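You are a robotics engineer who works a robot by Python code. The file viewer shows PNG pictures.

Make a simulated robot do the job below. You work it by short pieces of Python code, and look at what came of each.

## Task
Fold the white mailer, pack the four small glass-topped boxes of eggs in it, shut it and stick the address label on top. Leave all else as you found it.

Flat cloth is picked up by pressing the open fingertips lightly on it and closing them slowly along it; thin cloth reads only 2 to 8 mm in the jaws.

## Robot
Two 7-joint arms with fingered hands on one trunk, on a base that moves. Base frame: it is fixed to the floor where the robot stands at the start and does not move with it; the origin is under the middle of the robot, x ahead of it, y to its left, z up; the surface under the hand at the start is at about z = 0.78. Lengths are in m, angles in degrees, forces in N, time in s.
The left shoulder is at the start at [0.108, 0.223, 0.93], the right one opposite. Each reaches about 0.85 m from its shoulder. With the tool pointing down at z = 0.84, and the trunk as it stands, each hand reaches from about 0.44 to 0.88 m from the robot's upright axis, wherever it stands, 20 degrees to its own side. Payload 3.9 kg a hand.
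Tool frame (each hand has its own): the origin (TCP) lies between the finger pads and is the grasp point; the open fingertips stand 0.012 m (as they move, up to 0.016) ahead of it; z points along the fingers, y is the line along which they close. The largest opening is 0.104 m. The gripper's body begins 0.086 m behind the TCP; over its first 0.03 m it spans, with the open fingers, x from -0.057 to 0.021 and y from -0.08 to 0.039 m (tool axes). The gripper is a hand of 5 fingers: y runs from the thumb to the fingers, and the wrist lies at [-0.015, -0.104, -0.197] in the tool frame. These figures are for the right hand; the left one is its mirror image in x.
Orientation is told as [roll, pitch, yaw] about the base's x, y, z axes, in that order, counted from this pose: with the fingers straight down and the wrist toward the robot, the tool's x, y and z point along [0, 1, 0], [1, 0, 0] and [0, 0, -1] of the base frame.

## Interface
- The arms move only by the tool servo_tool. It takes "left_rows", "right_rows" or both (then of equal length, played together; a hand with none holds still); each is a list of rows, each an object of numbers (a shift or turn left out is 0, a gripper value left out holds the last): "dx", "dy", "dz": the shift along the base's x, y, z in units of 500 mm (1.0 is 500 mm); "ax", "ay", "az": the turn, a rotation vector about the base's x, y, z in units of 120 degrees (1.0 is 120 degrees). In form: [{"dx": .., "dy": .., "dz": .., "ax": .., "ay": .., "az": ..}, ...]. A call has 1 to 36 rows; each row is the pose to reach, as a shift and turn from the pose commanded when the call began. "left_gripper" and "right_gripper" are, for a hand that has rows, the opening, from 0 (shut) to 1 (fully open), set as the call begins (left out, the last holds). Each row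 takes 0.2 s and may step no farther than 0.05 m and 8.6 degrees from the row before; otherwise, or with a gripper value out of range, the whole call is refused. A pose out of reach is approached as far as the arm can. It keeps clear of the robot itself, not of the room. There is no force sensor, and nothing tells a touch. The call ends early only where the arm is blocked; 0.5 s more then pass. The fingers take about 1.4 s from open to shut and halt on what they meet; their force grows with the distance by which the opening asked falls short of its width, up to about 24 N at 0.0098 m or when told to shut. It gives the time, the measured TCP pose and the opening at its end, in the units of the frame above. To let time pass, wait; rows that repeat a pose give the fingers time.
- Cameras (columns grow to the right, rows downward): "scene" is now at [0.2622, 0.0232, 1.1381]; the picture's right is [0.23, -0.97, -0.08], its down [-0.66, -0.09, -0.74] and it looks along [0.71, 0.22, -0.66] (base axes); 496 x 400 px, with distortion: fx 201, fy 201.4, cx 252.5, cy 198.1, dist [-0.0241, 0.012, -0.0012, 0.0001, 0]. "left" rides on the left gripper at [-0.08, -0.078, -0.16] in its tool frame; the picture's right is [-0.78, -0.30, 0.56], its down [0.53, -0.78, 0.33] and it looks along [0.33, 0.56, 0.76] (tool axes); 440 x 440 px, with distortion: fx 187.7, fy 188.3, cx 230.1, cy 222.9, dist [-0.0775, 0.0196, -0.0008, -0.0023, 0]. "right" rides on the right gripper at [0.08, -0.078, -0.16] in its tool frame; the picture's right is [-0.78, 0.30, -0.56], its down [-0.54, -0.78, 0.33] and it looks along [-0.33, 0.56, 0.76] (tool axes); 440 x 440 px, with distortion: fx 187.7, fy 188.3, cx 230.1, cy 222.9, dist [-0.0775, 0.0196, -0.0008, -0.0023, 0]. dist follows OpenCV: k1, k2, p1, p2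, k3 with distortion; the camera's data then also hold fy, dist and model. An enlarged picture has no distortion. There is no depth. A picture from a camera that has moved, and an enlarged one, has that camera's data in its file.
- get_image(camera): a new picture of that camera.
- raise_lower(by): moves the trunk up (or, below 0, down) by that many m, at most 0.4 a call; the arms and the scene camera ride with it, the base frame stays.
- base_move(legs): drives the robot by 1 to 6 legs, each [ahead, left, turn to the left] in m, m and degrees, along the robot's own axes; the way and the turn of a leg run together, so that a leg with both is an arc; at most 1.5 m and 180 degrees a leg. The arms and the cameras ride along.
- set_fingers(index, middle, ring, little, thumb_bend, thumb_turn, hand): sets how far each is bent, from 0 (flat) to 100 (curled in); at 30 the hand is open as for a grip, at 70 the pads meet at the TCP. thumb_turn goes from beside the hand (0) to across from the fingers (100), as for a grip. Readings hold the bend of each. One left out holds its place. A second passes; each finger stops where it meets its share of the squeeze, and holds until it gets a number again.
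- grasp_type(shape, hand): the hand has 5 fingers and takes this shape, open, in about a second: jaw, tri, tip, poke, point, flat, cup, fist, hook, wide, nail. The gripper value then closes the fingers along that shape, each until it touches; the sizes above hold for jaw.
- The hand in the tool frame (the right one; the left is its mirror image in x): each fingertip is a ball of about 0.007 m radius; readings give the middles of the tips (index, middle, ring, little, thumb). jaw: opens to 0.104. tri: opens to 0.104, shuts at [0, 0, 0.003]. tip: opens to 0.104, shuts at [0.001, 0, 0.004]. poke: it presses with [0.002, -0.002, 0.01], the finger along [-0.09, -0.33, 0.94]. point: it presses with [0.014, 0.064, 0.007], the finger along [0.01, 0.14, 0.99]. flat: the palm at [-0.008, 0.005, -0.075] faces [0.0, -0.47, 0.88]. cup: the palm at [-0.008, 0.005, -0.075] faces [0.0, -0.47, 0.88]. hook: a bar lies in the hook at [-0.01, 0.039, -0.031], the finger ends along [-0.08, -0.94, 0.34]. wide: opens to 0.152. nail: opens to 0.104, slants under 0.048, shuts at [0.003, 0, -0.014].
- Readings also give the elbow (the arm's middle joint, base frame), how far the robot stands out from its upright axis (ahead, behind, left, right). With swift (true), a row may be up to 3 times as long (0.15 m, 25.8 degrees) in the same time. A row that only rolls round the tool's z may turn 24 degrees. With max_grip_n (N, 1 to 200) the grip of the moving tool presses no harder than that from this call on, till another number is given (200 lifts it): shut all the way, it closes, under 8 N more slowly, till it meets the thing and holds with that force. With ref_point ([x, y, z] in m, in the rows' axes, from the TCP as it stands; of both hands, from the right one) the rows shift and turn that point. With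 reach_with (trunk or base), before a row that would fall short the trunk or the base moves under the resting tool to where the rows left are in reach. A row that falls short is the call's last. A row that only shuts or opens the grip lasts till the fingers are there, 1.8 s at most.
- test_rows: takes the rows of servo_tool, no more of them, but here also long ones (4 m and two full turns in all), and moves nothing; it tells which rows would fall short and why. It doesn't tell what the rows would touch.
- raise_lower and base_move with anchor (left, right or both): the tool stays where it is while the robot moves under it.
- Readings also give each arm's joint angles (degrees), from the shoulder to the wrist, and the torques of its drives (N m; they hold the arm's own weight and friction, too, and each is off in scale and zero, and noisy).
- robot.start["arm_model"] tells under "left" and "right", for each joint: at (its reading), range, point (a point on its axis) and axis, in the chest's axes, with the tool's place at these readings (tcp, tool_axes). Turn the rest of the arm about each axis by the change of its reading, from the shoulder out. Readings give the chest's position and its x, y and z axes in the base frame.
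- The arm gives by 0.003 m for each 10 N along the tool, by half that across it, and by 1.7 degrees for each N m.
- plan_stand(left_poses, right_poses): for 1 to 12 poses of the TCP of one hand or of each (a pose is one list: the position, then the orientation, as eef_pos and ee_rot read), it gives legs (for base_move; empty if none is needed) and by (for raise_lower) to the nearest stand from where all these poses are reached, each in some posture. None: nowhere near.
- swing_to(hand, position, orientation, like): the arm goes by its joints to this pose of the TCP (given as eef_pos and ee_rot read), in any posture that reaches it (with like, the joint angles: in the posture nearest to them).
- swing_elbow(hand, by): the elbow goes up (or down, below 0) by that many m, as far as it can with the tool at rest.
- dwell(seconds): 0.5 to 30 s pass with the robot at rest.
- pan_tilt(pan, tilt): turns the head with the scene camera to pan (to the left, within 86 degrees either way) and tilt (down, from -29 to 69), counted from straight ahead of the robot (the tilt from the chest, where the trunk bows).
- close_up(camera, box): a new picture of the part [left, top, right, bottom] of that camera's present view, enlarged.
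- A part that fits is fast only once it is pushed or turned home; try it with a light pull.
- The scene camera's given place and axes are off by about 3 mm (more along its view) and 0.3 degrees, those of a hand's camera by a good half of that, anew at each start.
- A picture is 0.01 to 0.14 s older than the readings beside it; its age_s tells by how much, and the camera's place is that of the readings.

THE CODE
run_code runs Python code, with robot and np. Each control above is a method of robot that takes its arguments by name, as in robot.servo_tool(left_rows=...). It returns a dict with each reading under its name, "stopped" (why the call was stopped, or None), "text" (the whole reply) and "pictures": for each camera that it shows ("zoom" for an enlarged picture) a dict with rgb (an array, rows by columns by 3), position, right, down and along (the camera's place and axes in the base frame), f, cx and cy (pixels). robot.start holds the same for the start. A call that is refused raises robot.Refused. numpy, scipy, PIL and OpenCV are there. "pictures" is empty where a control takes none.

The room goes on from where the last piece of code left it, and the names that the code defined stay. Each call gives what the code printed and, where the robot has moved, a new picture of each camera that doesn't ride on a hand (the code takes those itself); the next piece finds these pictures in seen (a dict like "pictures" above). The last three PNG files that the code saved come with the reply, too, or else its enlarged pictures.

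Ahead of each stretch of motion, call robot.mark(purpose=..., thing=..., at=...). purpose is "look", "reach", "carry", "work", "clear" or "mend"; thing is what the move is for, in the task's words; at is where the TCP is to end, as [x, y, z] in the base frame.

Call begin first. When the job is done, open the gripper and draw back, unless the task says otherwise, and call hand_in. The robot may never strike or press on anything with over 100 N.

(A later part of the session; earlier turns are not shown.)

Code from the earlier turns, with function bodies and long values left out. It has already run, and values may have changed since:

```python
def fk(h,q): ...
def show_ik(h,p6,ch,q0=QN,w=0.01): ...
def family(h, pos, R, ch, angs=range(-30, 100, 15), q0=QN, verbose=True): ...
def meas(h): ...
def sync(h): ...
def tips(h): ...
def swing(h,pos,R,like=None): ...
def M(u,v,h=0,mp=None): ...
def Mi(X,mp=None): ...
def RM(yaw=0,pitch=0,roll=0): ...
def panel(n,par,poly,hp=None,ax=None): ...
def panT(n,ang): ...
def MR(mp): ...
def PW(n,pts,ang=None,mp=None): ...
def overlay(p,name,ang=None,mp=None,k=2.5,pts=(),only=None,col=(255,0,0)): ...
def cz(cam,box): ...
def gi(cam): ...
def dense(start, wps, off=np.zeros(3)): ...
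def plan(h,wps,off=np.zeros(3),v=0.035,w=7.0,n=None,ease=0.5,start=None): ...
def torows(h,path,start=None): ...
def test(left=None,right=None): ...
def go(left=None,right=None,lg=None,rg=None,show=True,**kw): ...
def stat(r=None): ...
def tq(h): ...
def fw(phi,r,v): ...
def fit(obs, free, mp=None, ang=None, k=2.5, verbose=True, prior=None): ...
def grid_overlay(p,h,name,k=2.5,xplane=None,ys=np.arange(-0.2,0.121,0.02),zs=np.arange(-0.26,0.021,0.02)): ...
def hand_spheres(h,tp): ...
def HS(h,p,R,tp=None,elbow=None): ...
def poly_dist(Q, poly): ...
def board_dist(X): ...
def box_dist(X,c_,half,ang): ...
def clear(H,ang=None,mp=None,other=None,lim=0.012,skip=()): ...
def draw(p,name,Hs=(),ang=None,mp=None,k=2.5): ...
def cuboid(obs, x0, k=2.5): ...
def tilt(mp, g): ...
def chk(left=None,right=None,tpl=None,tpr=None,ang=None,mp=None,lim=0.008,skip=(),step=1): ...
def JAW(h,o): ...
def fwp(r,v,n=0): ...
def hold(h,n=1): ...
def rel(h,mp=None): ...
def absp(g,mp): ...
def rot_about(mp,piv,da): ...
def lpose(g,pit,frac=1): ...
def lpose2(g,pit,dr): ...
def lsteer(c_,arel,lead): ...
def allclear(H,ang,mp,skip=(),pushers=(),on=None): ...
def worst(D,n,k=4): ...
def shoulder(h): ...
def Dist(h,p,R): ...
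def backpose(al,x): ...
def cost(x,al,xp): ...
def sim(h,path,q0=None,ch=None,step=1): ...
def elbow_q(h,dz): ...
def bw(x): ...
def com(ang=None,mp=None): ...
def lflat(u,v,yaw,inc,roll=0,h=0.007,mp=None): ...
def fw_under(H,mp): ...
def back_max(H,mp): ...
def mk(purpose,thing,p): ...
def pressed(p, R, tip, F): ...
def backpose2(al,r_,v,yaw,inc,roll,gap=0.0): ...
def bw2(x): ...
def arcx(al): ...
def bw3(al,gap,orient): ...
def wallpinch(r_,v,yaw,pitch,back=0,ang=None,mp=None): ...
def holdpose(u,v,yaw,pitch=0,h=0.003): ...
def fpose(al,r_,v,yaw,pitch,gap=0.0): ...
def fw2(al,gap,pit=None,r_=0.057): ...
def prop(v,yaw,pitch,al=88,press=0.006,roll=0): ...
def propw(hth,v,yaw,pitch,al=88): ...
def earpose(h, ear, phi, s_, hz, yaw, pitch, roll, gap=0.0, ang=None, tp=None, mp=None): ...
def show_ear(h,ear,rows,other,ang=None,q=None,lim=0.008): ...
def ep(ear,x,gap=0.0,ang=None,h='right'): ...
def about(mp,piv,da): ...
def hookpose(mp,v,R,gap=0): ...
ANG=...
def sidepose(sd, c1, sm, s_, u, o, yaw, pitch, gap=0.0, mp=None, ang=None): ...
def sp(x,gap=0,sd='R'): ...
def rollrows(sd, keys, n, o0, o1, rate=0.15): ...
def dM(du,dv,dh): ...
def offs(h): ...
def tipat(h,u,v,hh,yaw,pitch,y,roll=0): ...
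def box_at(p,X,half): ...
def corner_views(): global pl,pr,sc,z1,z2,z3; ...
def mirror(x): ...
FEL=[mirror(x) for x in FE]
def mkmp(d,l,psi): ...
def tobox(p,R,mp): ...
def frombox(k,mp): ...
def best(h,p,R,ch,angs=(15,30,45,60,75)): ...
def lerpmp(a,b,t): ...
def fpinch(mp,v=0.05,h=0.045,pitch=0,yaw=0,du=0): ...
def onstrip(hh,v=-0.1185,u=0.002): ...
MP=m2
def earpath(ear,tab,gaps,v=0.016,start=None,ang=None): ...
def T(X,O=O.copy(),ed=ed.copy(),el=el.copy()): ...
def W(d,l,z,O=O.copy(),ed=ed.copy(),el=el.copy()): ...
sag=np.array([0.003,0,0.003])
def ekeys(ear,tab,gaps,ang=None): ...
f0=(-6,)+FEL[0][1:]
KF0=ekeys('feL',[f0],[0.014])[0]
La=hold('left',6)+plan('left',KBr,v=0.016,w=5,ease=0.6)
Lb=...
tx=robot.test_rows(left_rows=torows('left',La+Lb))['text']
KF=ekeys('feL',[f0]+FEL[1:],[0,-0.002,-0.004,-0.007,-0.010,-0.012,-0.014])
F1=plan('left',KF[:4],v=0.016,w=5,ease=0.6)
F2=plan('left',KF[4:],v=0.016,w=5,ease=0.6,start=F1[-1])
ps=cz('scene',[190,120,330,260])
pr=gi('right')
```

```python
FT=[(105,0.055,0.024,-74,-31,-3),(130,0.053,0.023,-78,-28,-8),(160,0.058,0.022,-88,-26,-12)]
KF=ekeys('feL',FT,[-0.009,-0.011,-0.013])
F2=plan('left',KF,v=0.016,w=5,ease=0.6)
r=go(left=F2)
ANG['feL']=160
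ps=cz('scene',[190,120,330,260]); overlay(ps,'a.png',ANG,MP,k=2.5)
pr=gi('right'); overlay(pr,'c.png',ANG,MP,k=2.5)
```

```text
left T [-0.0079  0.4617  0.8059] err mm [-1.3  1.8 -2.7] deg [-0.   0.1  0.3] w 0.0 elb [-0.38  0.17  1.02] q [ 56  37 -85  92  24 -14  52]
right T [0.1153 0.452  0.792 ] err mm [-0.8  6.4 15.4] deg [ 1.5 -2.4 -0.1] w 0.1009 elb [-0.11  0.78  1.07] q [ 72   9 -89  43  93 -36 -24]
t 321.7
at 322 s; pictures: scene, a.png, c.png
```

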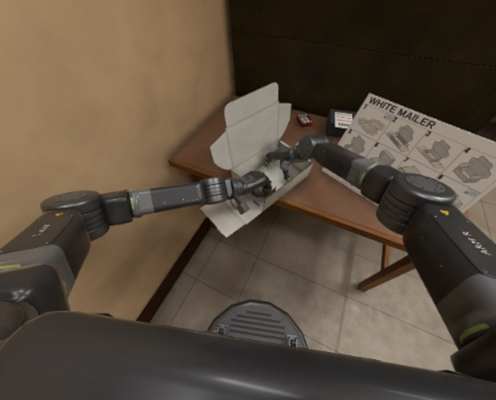

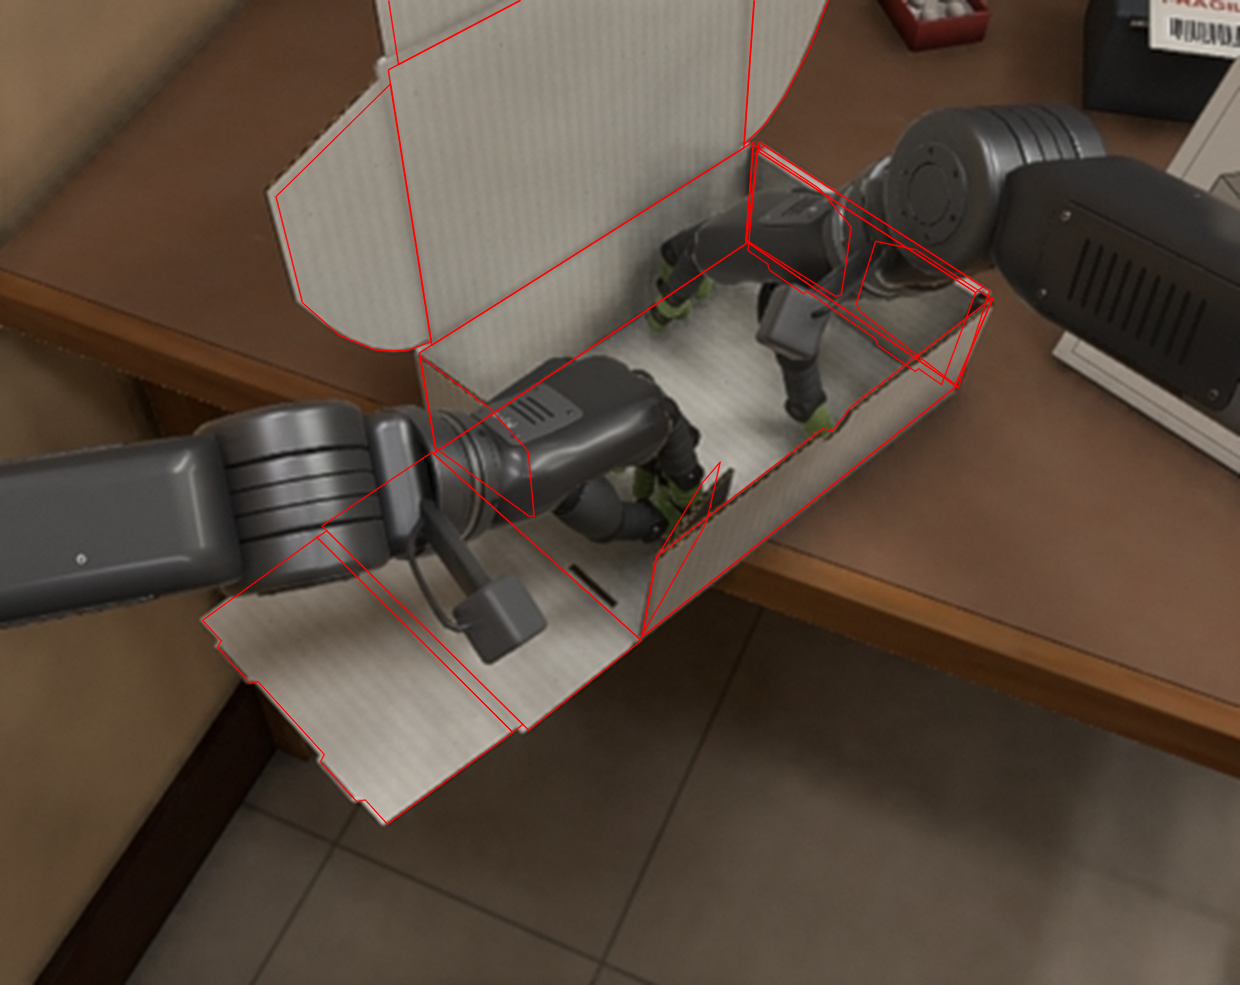

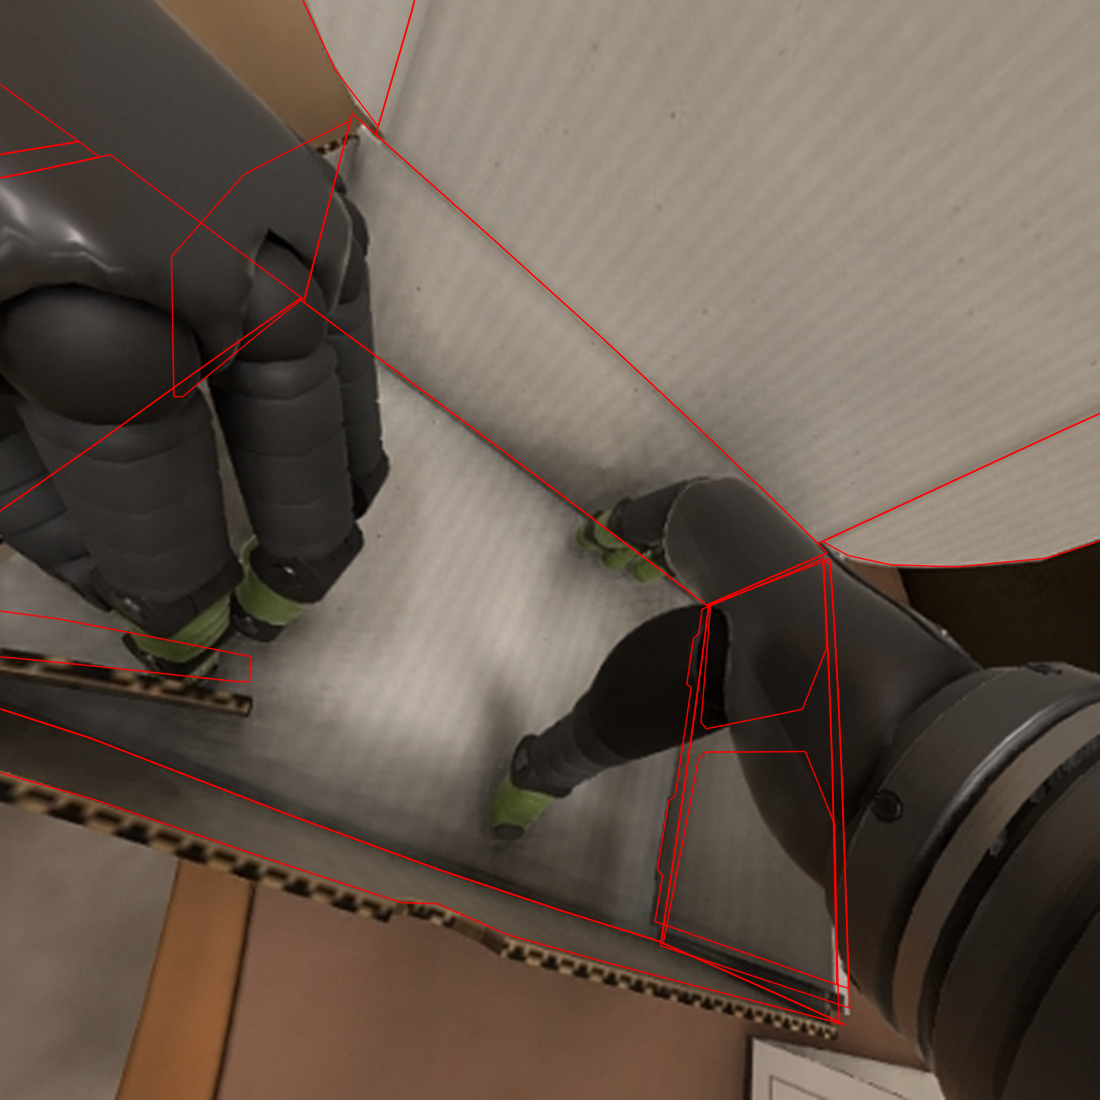

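```python
KFr=ekeys('feL',[FT[1],FT[0],(80,0.056,0.026,-72,-33,0)],[-0.009,-0.006,0.002])
La=hold('left',5)+plan('left',KFr,v=0.016,w=5,ease=0.6)
A0={**ANG,'feL':92}
ent=sidepose('L',0,0,0.056,-0.036,1,-78,-70,gap=0.024,ang=A0)[:2]; print(Mi(ent[0]))
Lb=plan('left',[(M(-0.045,0.22,0.045),RM(-74,-40)),(M(-0.055,0.30,0.04),RM(-76,-48))],v=0.035,w=7,start=La[-1],ease=0.7)
Lc=plan('left',[(M(-0.06,0.335,-0.005),RM(-77,-57)),(M(-0.06,0.335,-0.07),RM(-78,-67)),(ent[0]+dM(0,0.02,-0.004),ent[1]),ent],v=0.03,w=6,start=Lb[-1],ease=0.7)
print(len(La),len(Lb),len(Lc))
chk(Lb,None,tpl=JAW('left',0),ang=A0,lim=0.012)
for i,k in enumerate(Lc):
    print(i,clear(HS('left',*k,JAW('left',min(1,0.15*(i+0.5)))),A0,MP,lim=0.012),end=' ')
qq=sim('left',La+Lb+Lc,step=3)
print(robot.test_rows(left_rows=torows('left',La+Lb+Lc))['text'][:300])
```

```text
[-0.0517  0.2839 -0.0881]
13 6 8
end q {'left': array([ -7.,  60., -50., 123., -85., -35., 120.]), 'right': array([ 71.,   5., -87.,  33.,  96., -40., -32.])}
0 {} 1 {} 2 {} 3 {} 4 {} 5 {} 6 {} 7 {} 0 [ 57.  36. -86.  91.  25. -13.  52.] [-0.38  0.17  1.02] 
3 [ 57.  36. -86.  91.  25. -13.  52.] [-0.38  0.17  1.02] 
6 [ 46.  38. -74.  97.  13. -22.  55.] [-0.42  0.18  0.99] 
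9 [ 31.  39. -61. 106.  -9. -34.  62.] [-0.47  0.19  0.95] 
12 [ 22.  41. -57. 114. -21. -40.  66.] [-0.51  0.19  0.94] 
15 [  2.  48. -46. 122. -43. -30.  79.] [-0.6   0.18  0.95] 
18 [-19.  53. -34. 123. -89. -25. 119.] [-0.68  0.18  0.98] 
21 [ -14.   53.  -50.  105. -123.  -48.  152.] [-0.66  0.18  0.98] 
24 [  -4.   40.  -58.   76. -137.  -66.  167.] [-0.62  0.23  0.92] 
26 [   1.   34.  -58.   70. -138.  -66.  169.] [-0.59  0.24  0.9 ] 
min elbow l 0.174
every row is in reach
left fingertips at the last pose, as now bent (base frame): [[0.21, 0.303, 0.694], [0.218, 0.318, 0.692], [0.223, 0.335, 0.695], [0.221, 0.354, 0.701], [0.21, 0.312, 0.691]]
at 322 s; pictures: scene
```

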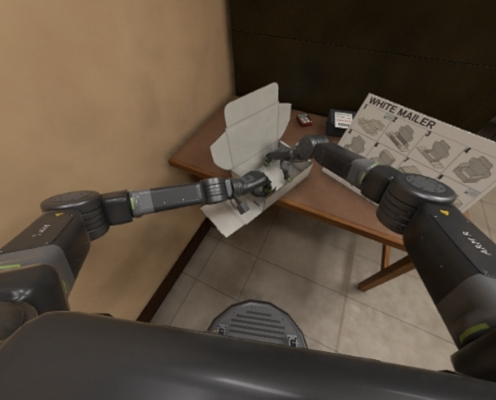

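```python
ent=sidepose('L',0,0,0.057,-0.034,1,-78,-62,gap=0.020,ang=A0)[:2]; ent=(ent[0]+sag,ent[1])
Lb=plan('left',[(M(-0.045,0.22,0.045),RM(-74,-39)),(M(-0.055,0.295,0.04),RM(-76,-46))],v=0.035,w=7,start=La[-1],ease=0.7)
Lc=plan('left',[(M(-0.06,0.332,0.0),RM(-77,-53)),(M(-0.058,0.335,-0.06),RM(-78,-60)),(ent[0]+dM(0,0.02,-0.004),ent[1]),ent],v=0.028,w=6,start=Lb[-1],ease=0.7)
for i,k in enumerate(Lc):
    print(i,clear(HS('left',*k,JAW('left',min(1,0.15*(i+0.5)))),A0,MP,lim=0.012),end=' ')
r=go(left=La,show=False)
mk('reach','left side wall of the mailer',ent[0])
r=go(left=Lb,show=False)
r=go(left=Lc,lg=1.0)
ANG['feL']=92
print(Mi(tips('left')).round(4))
ps=cz('scene',[180,130,320,270]); overlay(ps,'a.png',ANG,MP,k=2.5)
pr=gi('right'); overlay(pr,'c.png',ANG,MP,k=2.5)
```

```text
0 {} 1 {} 2 {} 3 {} 4 {} 5 {} 6 {} 7 {'inL:index': 9, 'inL:middle': 2, 'inL:ring': 7, 'inL:littleT': 8} left T [-0.2114  0.3732  0.7022] err mm [-4.2  1.2 -4.2] deg [-0.3  0.4  0.2] w 0.1032 elb [-0.61  0.22  0.92] q [  -3   41  -56   83 -132  -54  163]
right T [0.1144 0.4523 0.7914] err mm [-1.7  6.3 14.8] deg [ 1.3 -2.3  0. ] w 0.1017 elb [-0.11  0.78  1.07] q [ 72   9 -89  43  93 -36 -24]
t 329.6 
[[-0.0511  0.2634 -0.0324]
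 [-0.0336  0.2649 -0.0319]
 [-0.0171  0.2718 -0.0287]
 [-0.0075  0.2926 -0.0259]
 [-0.0572  0.3191 -0.1345]]
at 330 s; pictures: scene, a.png, c.png
```

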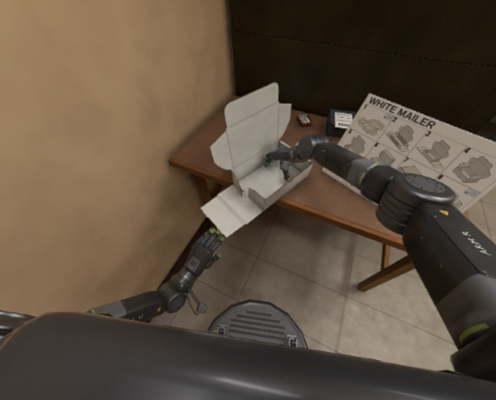

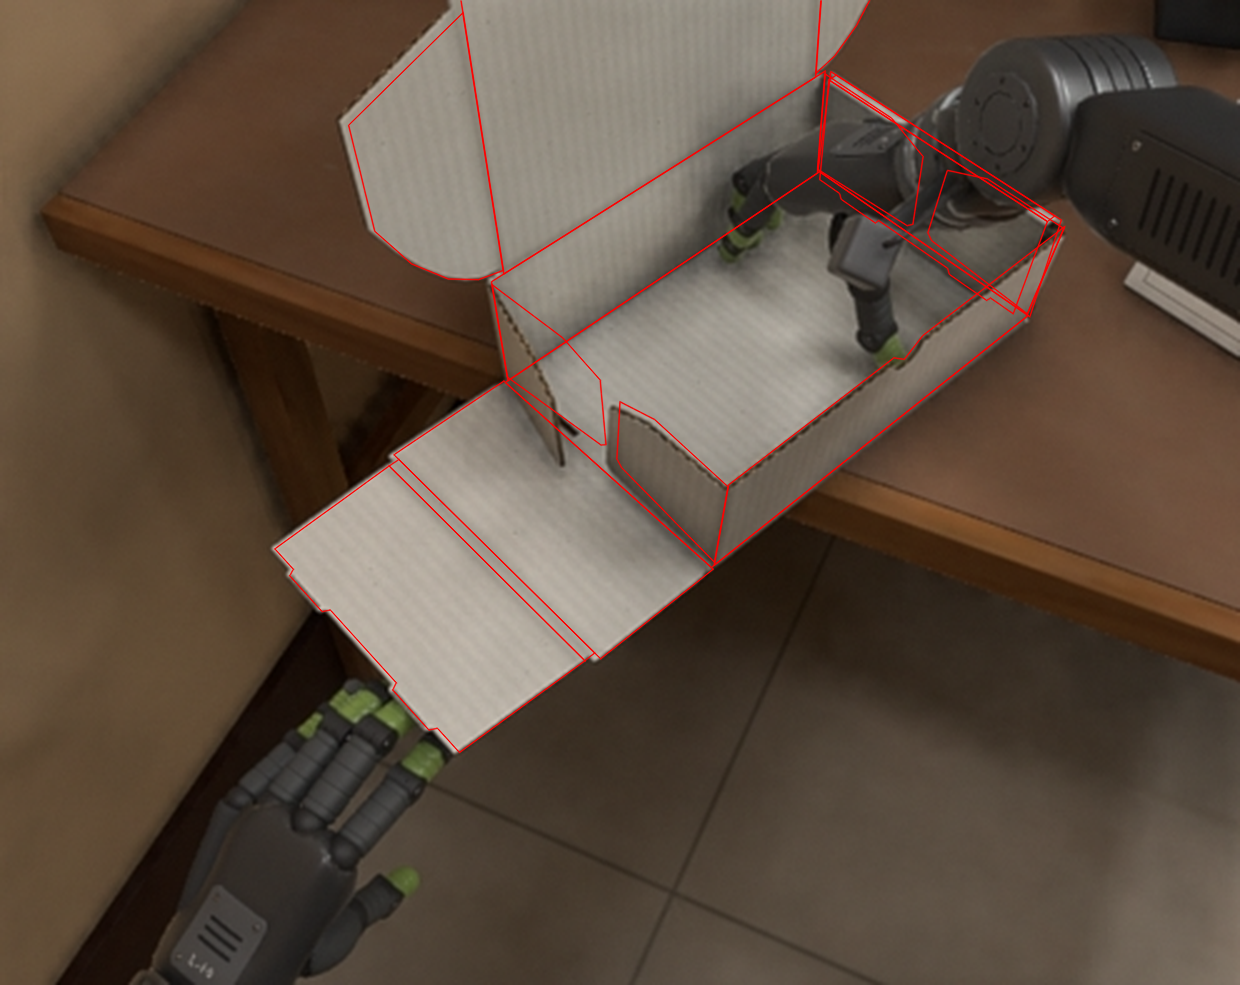

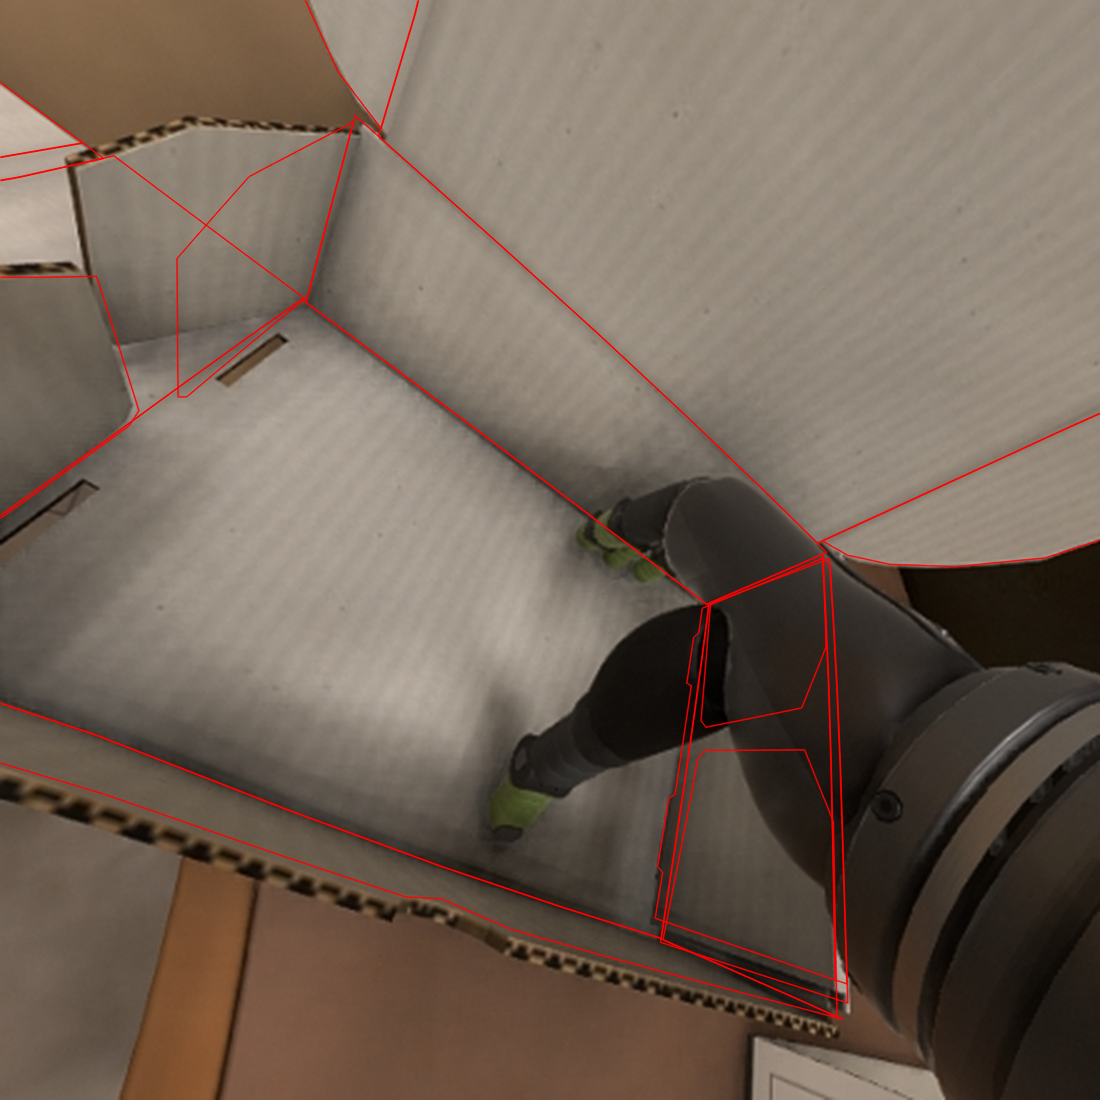

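```python
m_,a_=fit([(pr,'beL',(0.1383,0.2),(72,163)),(pr,'beL',(0.151,0.175),(188,123)),(ps,'beL',(0.088,0.2),(563,465)),(ps,'feL',(-0.1383,0.2),(613,406))],['beL','feL'],MP,{**ANG,'beL':70,'back':86})
SLk=[(0,0,0.058,-0.034,1,-78,-62),(12,6,0.057,-0.034,1,-78,-60),(24,14,0.056,-0.032,1,-80,-56),(33,19,0.055,-0.030,1,-81,-53)]
def skeys(tab,gaps):
    o=[]
    for x,g in zip(tab,gaps):
        p_,R_=sidepose('L',*x,gap=g)[:2]; o.append((p_+sag,R_))
    return o
S1=plan('left',skeys(SLk,[0.010,0.007,0.004,0.002]),v=0.016,w=5,ease=0.6)
print(len(S1))
mk('work','left side wall of the mailer',M(-0.03,0.12,0.1))
r=go(left=S1)
ANG.update(outL=33,stL=10,inL=9,beL=75,feL=88)
print(Mi(tips('left')).round(4))
ps=cz('scene',[180,130,320,270]); overlay(ps,'a.png',ANG,MP,k=2.5)
pr=gi('right'); overlay(pr,'c.png',ANG,MP,k=2.5)
```

```text
{'beL': 75.8, 'feL': 88.8} res [-0.3  0.8  0.6 -2.7  1.9  0.1 -0.  -0. ] centreT [0.079  0.4413 0.7836] rel 66.9
9
left T [-0.1923  0.3751  0.8185] err mm [-4.1  2.9 -4.5] deg [0.1 0.3 0.3] w 0.1026 elb [-0.64  0.17  0.98] q [  -9   54  -41  116 -107  -26  140]
right T [0.1145 0.4522 0.7914] err mm [-1.6  6.4 14.8] deg [ 1.4 -2.4 -0.2] w 0.1018 elb [-0.11  0.78  1.07] q [ 72   9 -89  43  93 -36 -24]
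t 331.9 
[[-0.0461  0.2378  0.0785]
 [-0.0285  0.2384  0.0788]
 [-0.0116  0.2438  0.0826]
 [-0.0009  0.2635  0.0884]
 [-0.0511  0.3091 -0.0134]]
at 332 s; pictures: scene, a.png, c.png
```

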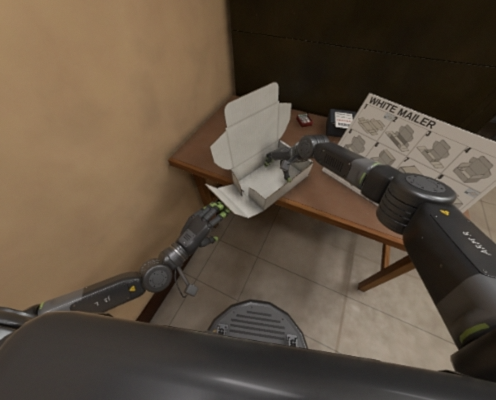

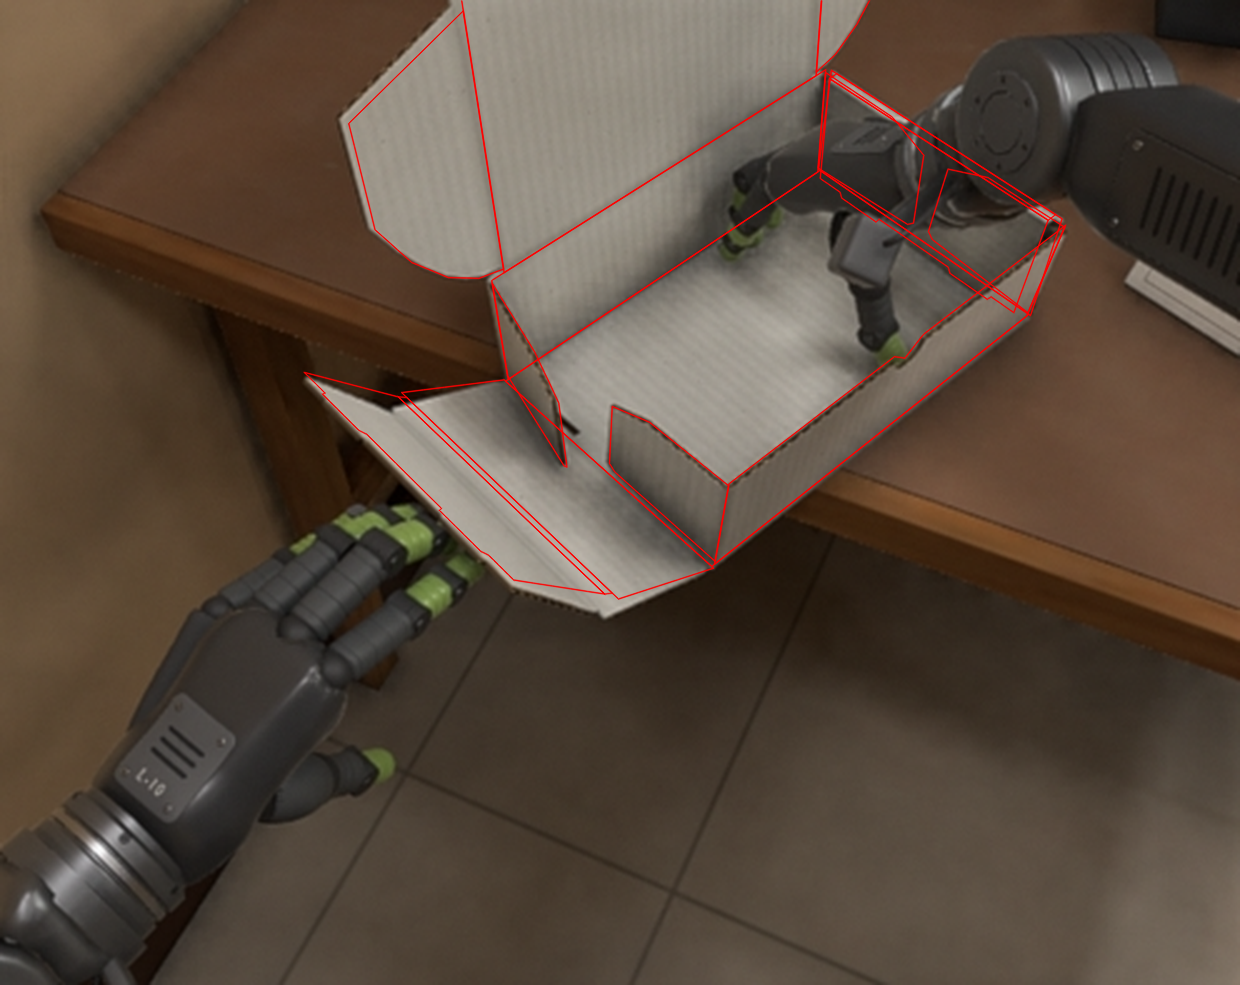

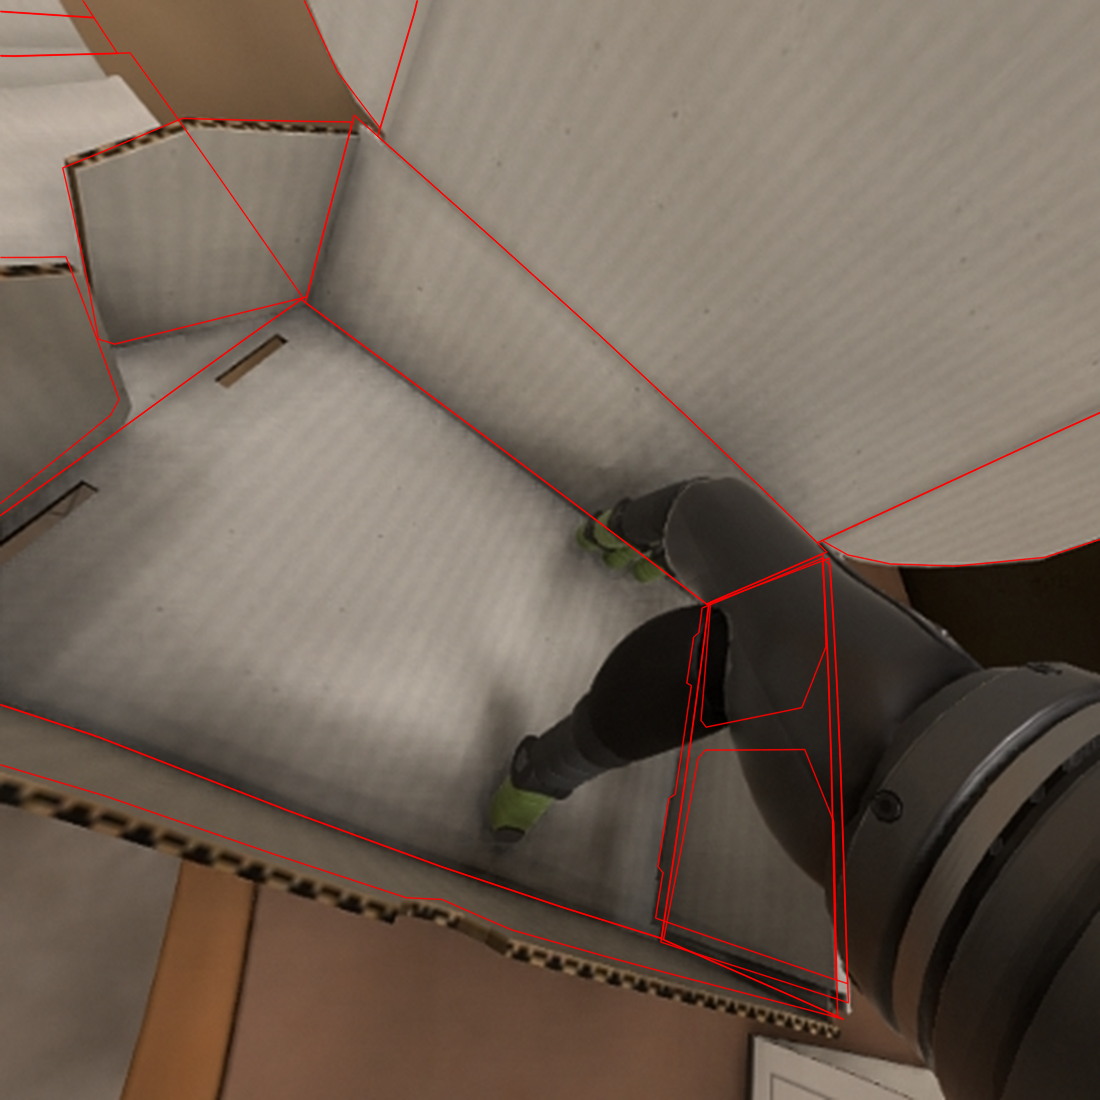

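```python
m_,a_=fit([(ps,'outL',(0.0828,0.2005),(393,409)),(ps,'outL',(-0.0828,0.2005),(604,613)),(ps,'inL',(0.0755,0.2805),(306,376)),(ps,'inL',(-0.0755,0.2805),(513,584)),(pr,'outL',(0.0828,0.2005),(121,76))],['outL','inL'],MP,{**ANG,'stL':16,'inL':16})
S2=plan('left',skeys([(44,28,0.055,-0.028,1,-82,-50)],[0.002]),v=0.012,w=5,ease=0.6)
r=go(left=S2)
ANG.update(outL=40,stL=17,inL=17)
print(Mi(tips('left')).round(4),tq('left'))
ps=cz('scene',[180,130,320,270]); overlay(ps,'a.png',ANG,MP,k=2.5)
pr=gi('right'); overlay(pr,'c.png',ANG,MP,k=2.5)
```

```text
{'outL': 24.8, 'inL': 17.1} res [ 1.1  0.1  2.4  1.1  0.6  1.   1.1  0.5 -1.8 -1.4] centreT [0.079  0.4413 0.7836] rel 66.9
left T [-0.1683  0.3823  0.8482] err mm [-2.1  1.8 -1.8] deg [-0.2  0.5  0.2] w 0.1025 elb [-0.64  0.19  0.96] q [-10  49 -33 121 -84 -14 117]
right T [0.1143 0.4522 0.7914] err mm [-1.8  6.4 14.8] deg [ 1.4 -2.4 -0.2] w 0.1006 elb [-0.11  0.78  1.07] q [ 72   9 -89  43  93 -36 -24]
t 333.3 
[[-0.0426  0.2106  0.1071]
 [-0.0259  0.211   0.1063]
 [-0.0088  0.2159  0.1101]
 [ 0.0019  0.2363  0.1168]
 [-0.0483  0.2867  0.0181]] [ 4.83  5.56  3.78  6.46 -0.36 -0.61  0.  ]
at 333 s; pictures: scene, a.png, c.png
```

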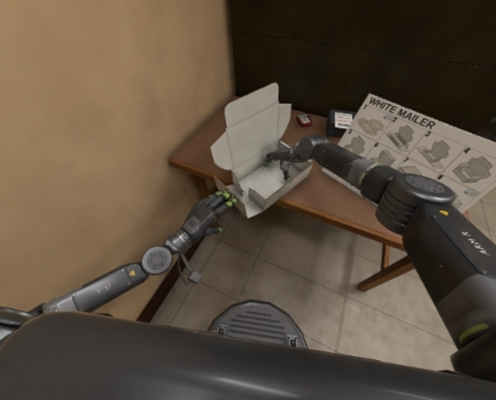

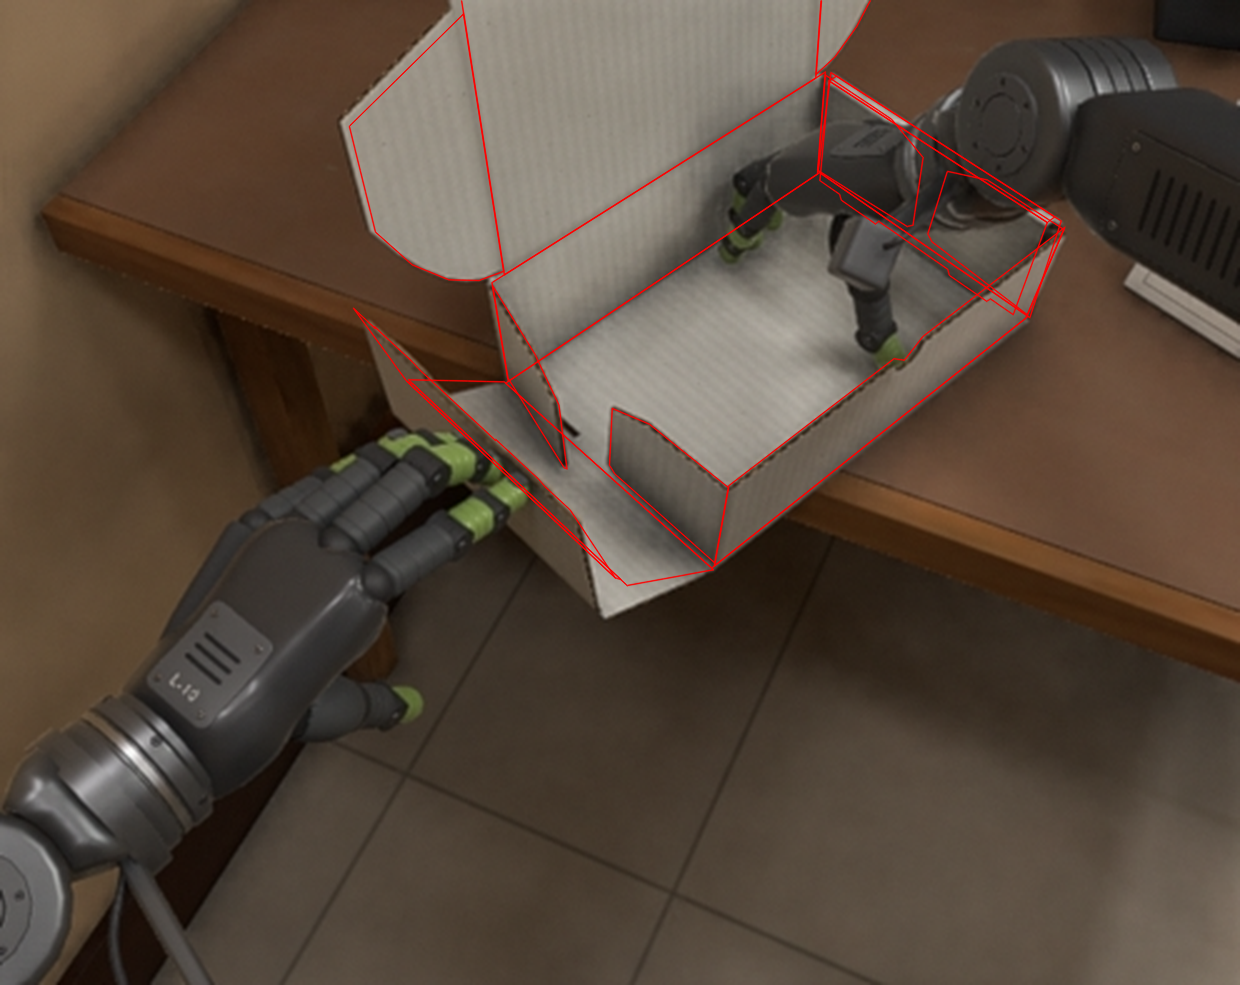

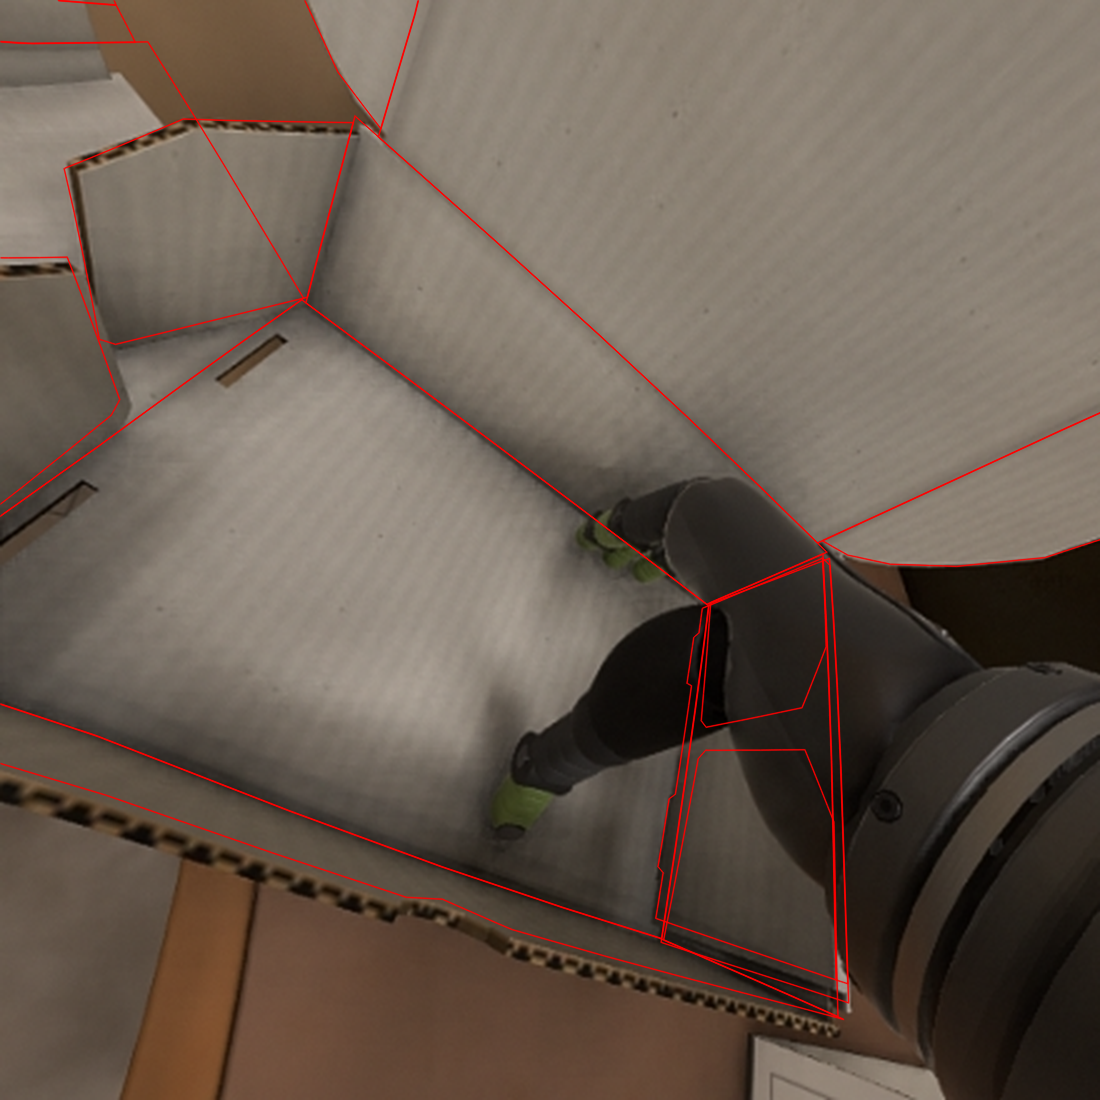

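```python
AF={**ANG,'outL':10,'stL':10,'inL':10,'beL':76}
Ma=plan('left',skeys([(30,20,0.057,-0.03,1,-81,-53),(14,14,0.062,-0.03,1,-80,-54)],[0.003,0.008])+[(M(-0.04,0.335,0.0),RM(-80,-50))],v=0.03,w=6,ease=0.7)
KB=ekeys('beL',[(76,0.052,0.034,-82,-30,-3),(108,0.052,0.032,-78,-29,3)],[0.008,-0.010],ang=AF)
Mb=plan('left',[(M(-0.02,0.325,0.065),RM(-81,-42)),(M(0.02,0.26,0.085),RM(-82,-33,-2)),(KB[0][0]+dM(0,0.025,0.012),KB[0][1]),KB[0]],v=0.032,w=6,start=Ma[-1],ease=0.7)
Mc=plan('left',[KB[1]],v=0.014,w=5,start=Mb[-1],ease=0.7)+plan('left',[KB[0]],v=0.014,start=KB[1],ease=0.7)
print(len(Ma),len(Mb),len(Mc))
for i,k in enumerate(Mb): print(i,clear(HS('left',*k,JAW('left',max(0,1-0.14*i))),AF,MP,lim=0.012),end=' ')
print(); chk(Mc,None,tpl=JAW('left',0),ang=AF,lim=0.01,skip=('beL',))
print(Mi(Ma[-1][0]+Ma[-1][1]@JAW('left',1)[1]),Mi(PW('inL',[(0,0.284)],AF)))
qq=sim('left',Ma+Mb+Mc,step=4)
```

```text
6 9 10
0 {'inL:indexT': 11} 1 {} 2 {} 3 {} 4 {} 5 {'inL:thumb': 3, 'inL:thumbT': 4} 6 {'inL:thumb': 7, 'inL:thumbT': 11} 7 {} 8 {'beL:index': 9, 'beL:middle': 9, 'duL:palm': 10} 
0 {'L': {'duL:palm': 6}}
1 {'L': {'duL:palm': 3, 'duL:little': 8}}
2 {'L': {'duL:palm': 5, 'duL:little': 5}}
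3 {'L': {'duL:little': 6}}
4 {'L': {'duL:little': 7}}
5 {'L': {'duL:little': 6}}
6 {'L': {'duL:palm': 5, 'duL:little': 5}}
7 {'L': {'duL:palm': 3, 'duL:little': 8}}
8 {'L': {'duL:palm': 6}}
9 {'L': {'duL:palm': 10}}
end q {'left': array([ 53.,  55., -85., 103., -18., -16.,  89.]), 'right': array([ 71.,   5., -87.,  33.,  96., -40., -32.])}
[-0.022   0.2965  0.0426] [[0.     0.2721 0.0538]]
0 [ -8.  52. -37. 119. -96. -19. 130.] [-0.64  0.18  0.97] 
4 [ -10.   58.  -48.  110. -115.  -37.  149.] [-0.65  0.16  0.99] 
8 [ -6.  73. -41. 127. -72. -24. 121.] [-0.64  0.11  1.07] 
12 [ 43.  64. -75. 113. -15. -17.  82.] [-0.52  0.1   1.06] 
16 [ 50.  52. -81. 104. -11. -23.  78.] [-0.46  0.13  1.04] 
20 [ 51.  48. -82. 103. -10. -31.  77.] [-0.44  0.14  1.03] 
24 [ 49.  55. -79. 103. -11. -16.  79.] [-0.48  0.12  1.04] 
min elbow l 0.098
at 333 s; pictures: none, as the robot has not moved
```

```python
KB=ekeys('beL',[(76,0.054,0.027,-79,-31,-3),(108,0.054,0.026,-75,-30,3)],[0.008,-0.010],ang=AF)
Ma=plan('left',[(M(-0.046,0.275,0.05),RM(-81,-51)),(M(-0.04,0.32,0.05),RM(-81,-48)),(M(-0.015,0.315,0.085),RM(-81,-41)),(M(0.02,0.255,0.09),RM(-80,-33,-2)),(KB[0][0]+dM(0,0.025,0.014),KB[0][1]),KB[0]],v=0.026,w=6,ease=0.6)
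Mc=plan('left',[KB[1]],v=0.014,w=5,start=Ma[-1],ease=0.7)
for i,k in enumerate(Ma+Mc): print(i,clear(HS('left',*k,JAW('left',max(0,1-0.14*i))),AF,MP,lim=0.008),end=' ')
mk('mend','back left ear of the mailer',KB[1][0])
r=go(left=Ma,lg=0.0)
ANG.update(outL=10,stL=10,inL=10)
ps=cz('scene',[180,130,320,270]); overlay(ps,'a.png',ANG,MP,k=2.5)
pr=gi('right'); overlay(pr,'c.png',ANG,MP,k=2.5)
```

```text
0 {} 1 {} 2 {} 3 {} 4 {} 5 {} 6 {} 7 {} 8 {} 9 {} 10 {} 11 {} 12 {'outL:thumb': 8, 'outL:thumbT': 7} 13 {'beL:index': 2, 'beL:indexT': 6, 'beL:middle': 3, 'outL:thumbT': 8} 14 {'beL:index': -9, 'beL:indexT': -4, 'beL:middle': -7, 'beL:middleT': 3, 'beL:ring': 3} 15 {'beL:index': -2, 'beL:indexT': -2, 'beL:middle': -7, 'beL:middleT': -7, 'beL:ring': -7, 'beL:ringT': 2, 'beL:thumbT': -1} 16 {'beL:index': 6, 'beL:indexT': 8, 'beL:middle': 1, 'beL:middleT': 0, 'beL:ring': -7, 'beL:ringT': -7, 'beL:little': 3, 'beL:littleT': 5, 'beL:thumb': 0, 'beL:thumbT': -8} 17 {'beL:middle': 7, 'beL:middleT': 7, 'beL:ring': 0, 'beL:ringT': -2, 'beL:little': -3, 'beL:littleT': -1, 'beL:thumb': -7, 'beL:thumbT': -1} left T [-0.0614  0.3373  0.8091] err mm [-1.6  1.2 -4.5] deg [0.1 0.3 0.3] w 0.0465 elb [-0.49  0.13  1.01] q [ 36  53 -66 104  -6 -18  68]
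right T [0.1153 0.4531 0.7915] err mm [-1.1  5.3 14.9] deg [ 1.4 -2.4 -0.2] w 0.102 elb [-0.11  0.78  1.07] q [ 72   9 -89  43  93 -36 -24]
t 336.4
at 336 s; pictures: scene, a.png, c.png
```

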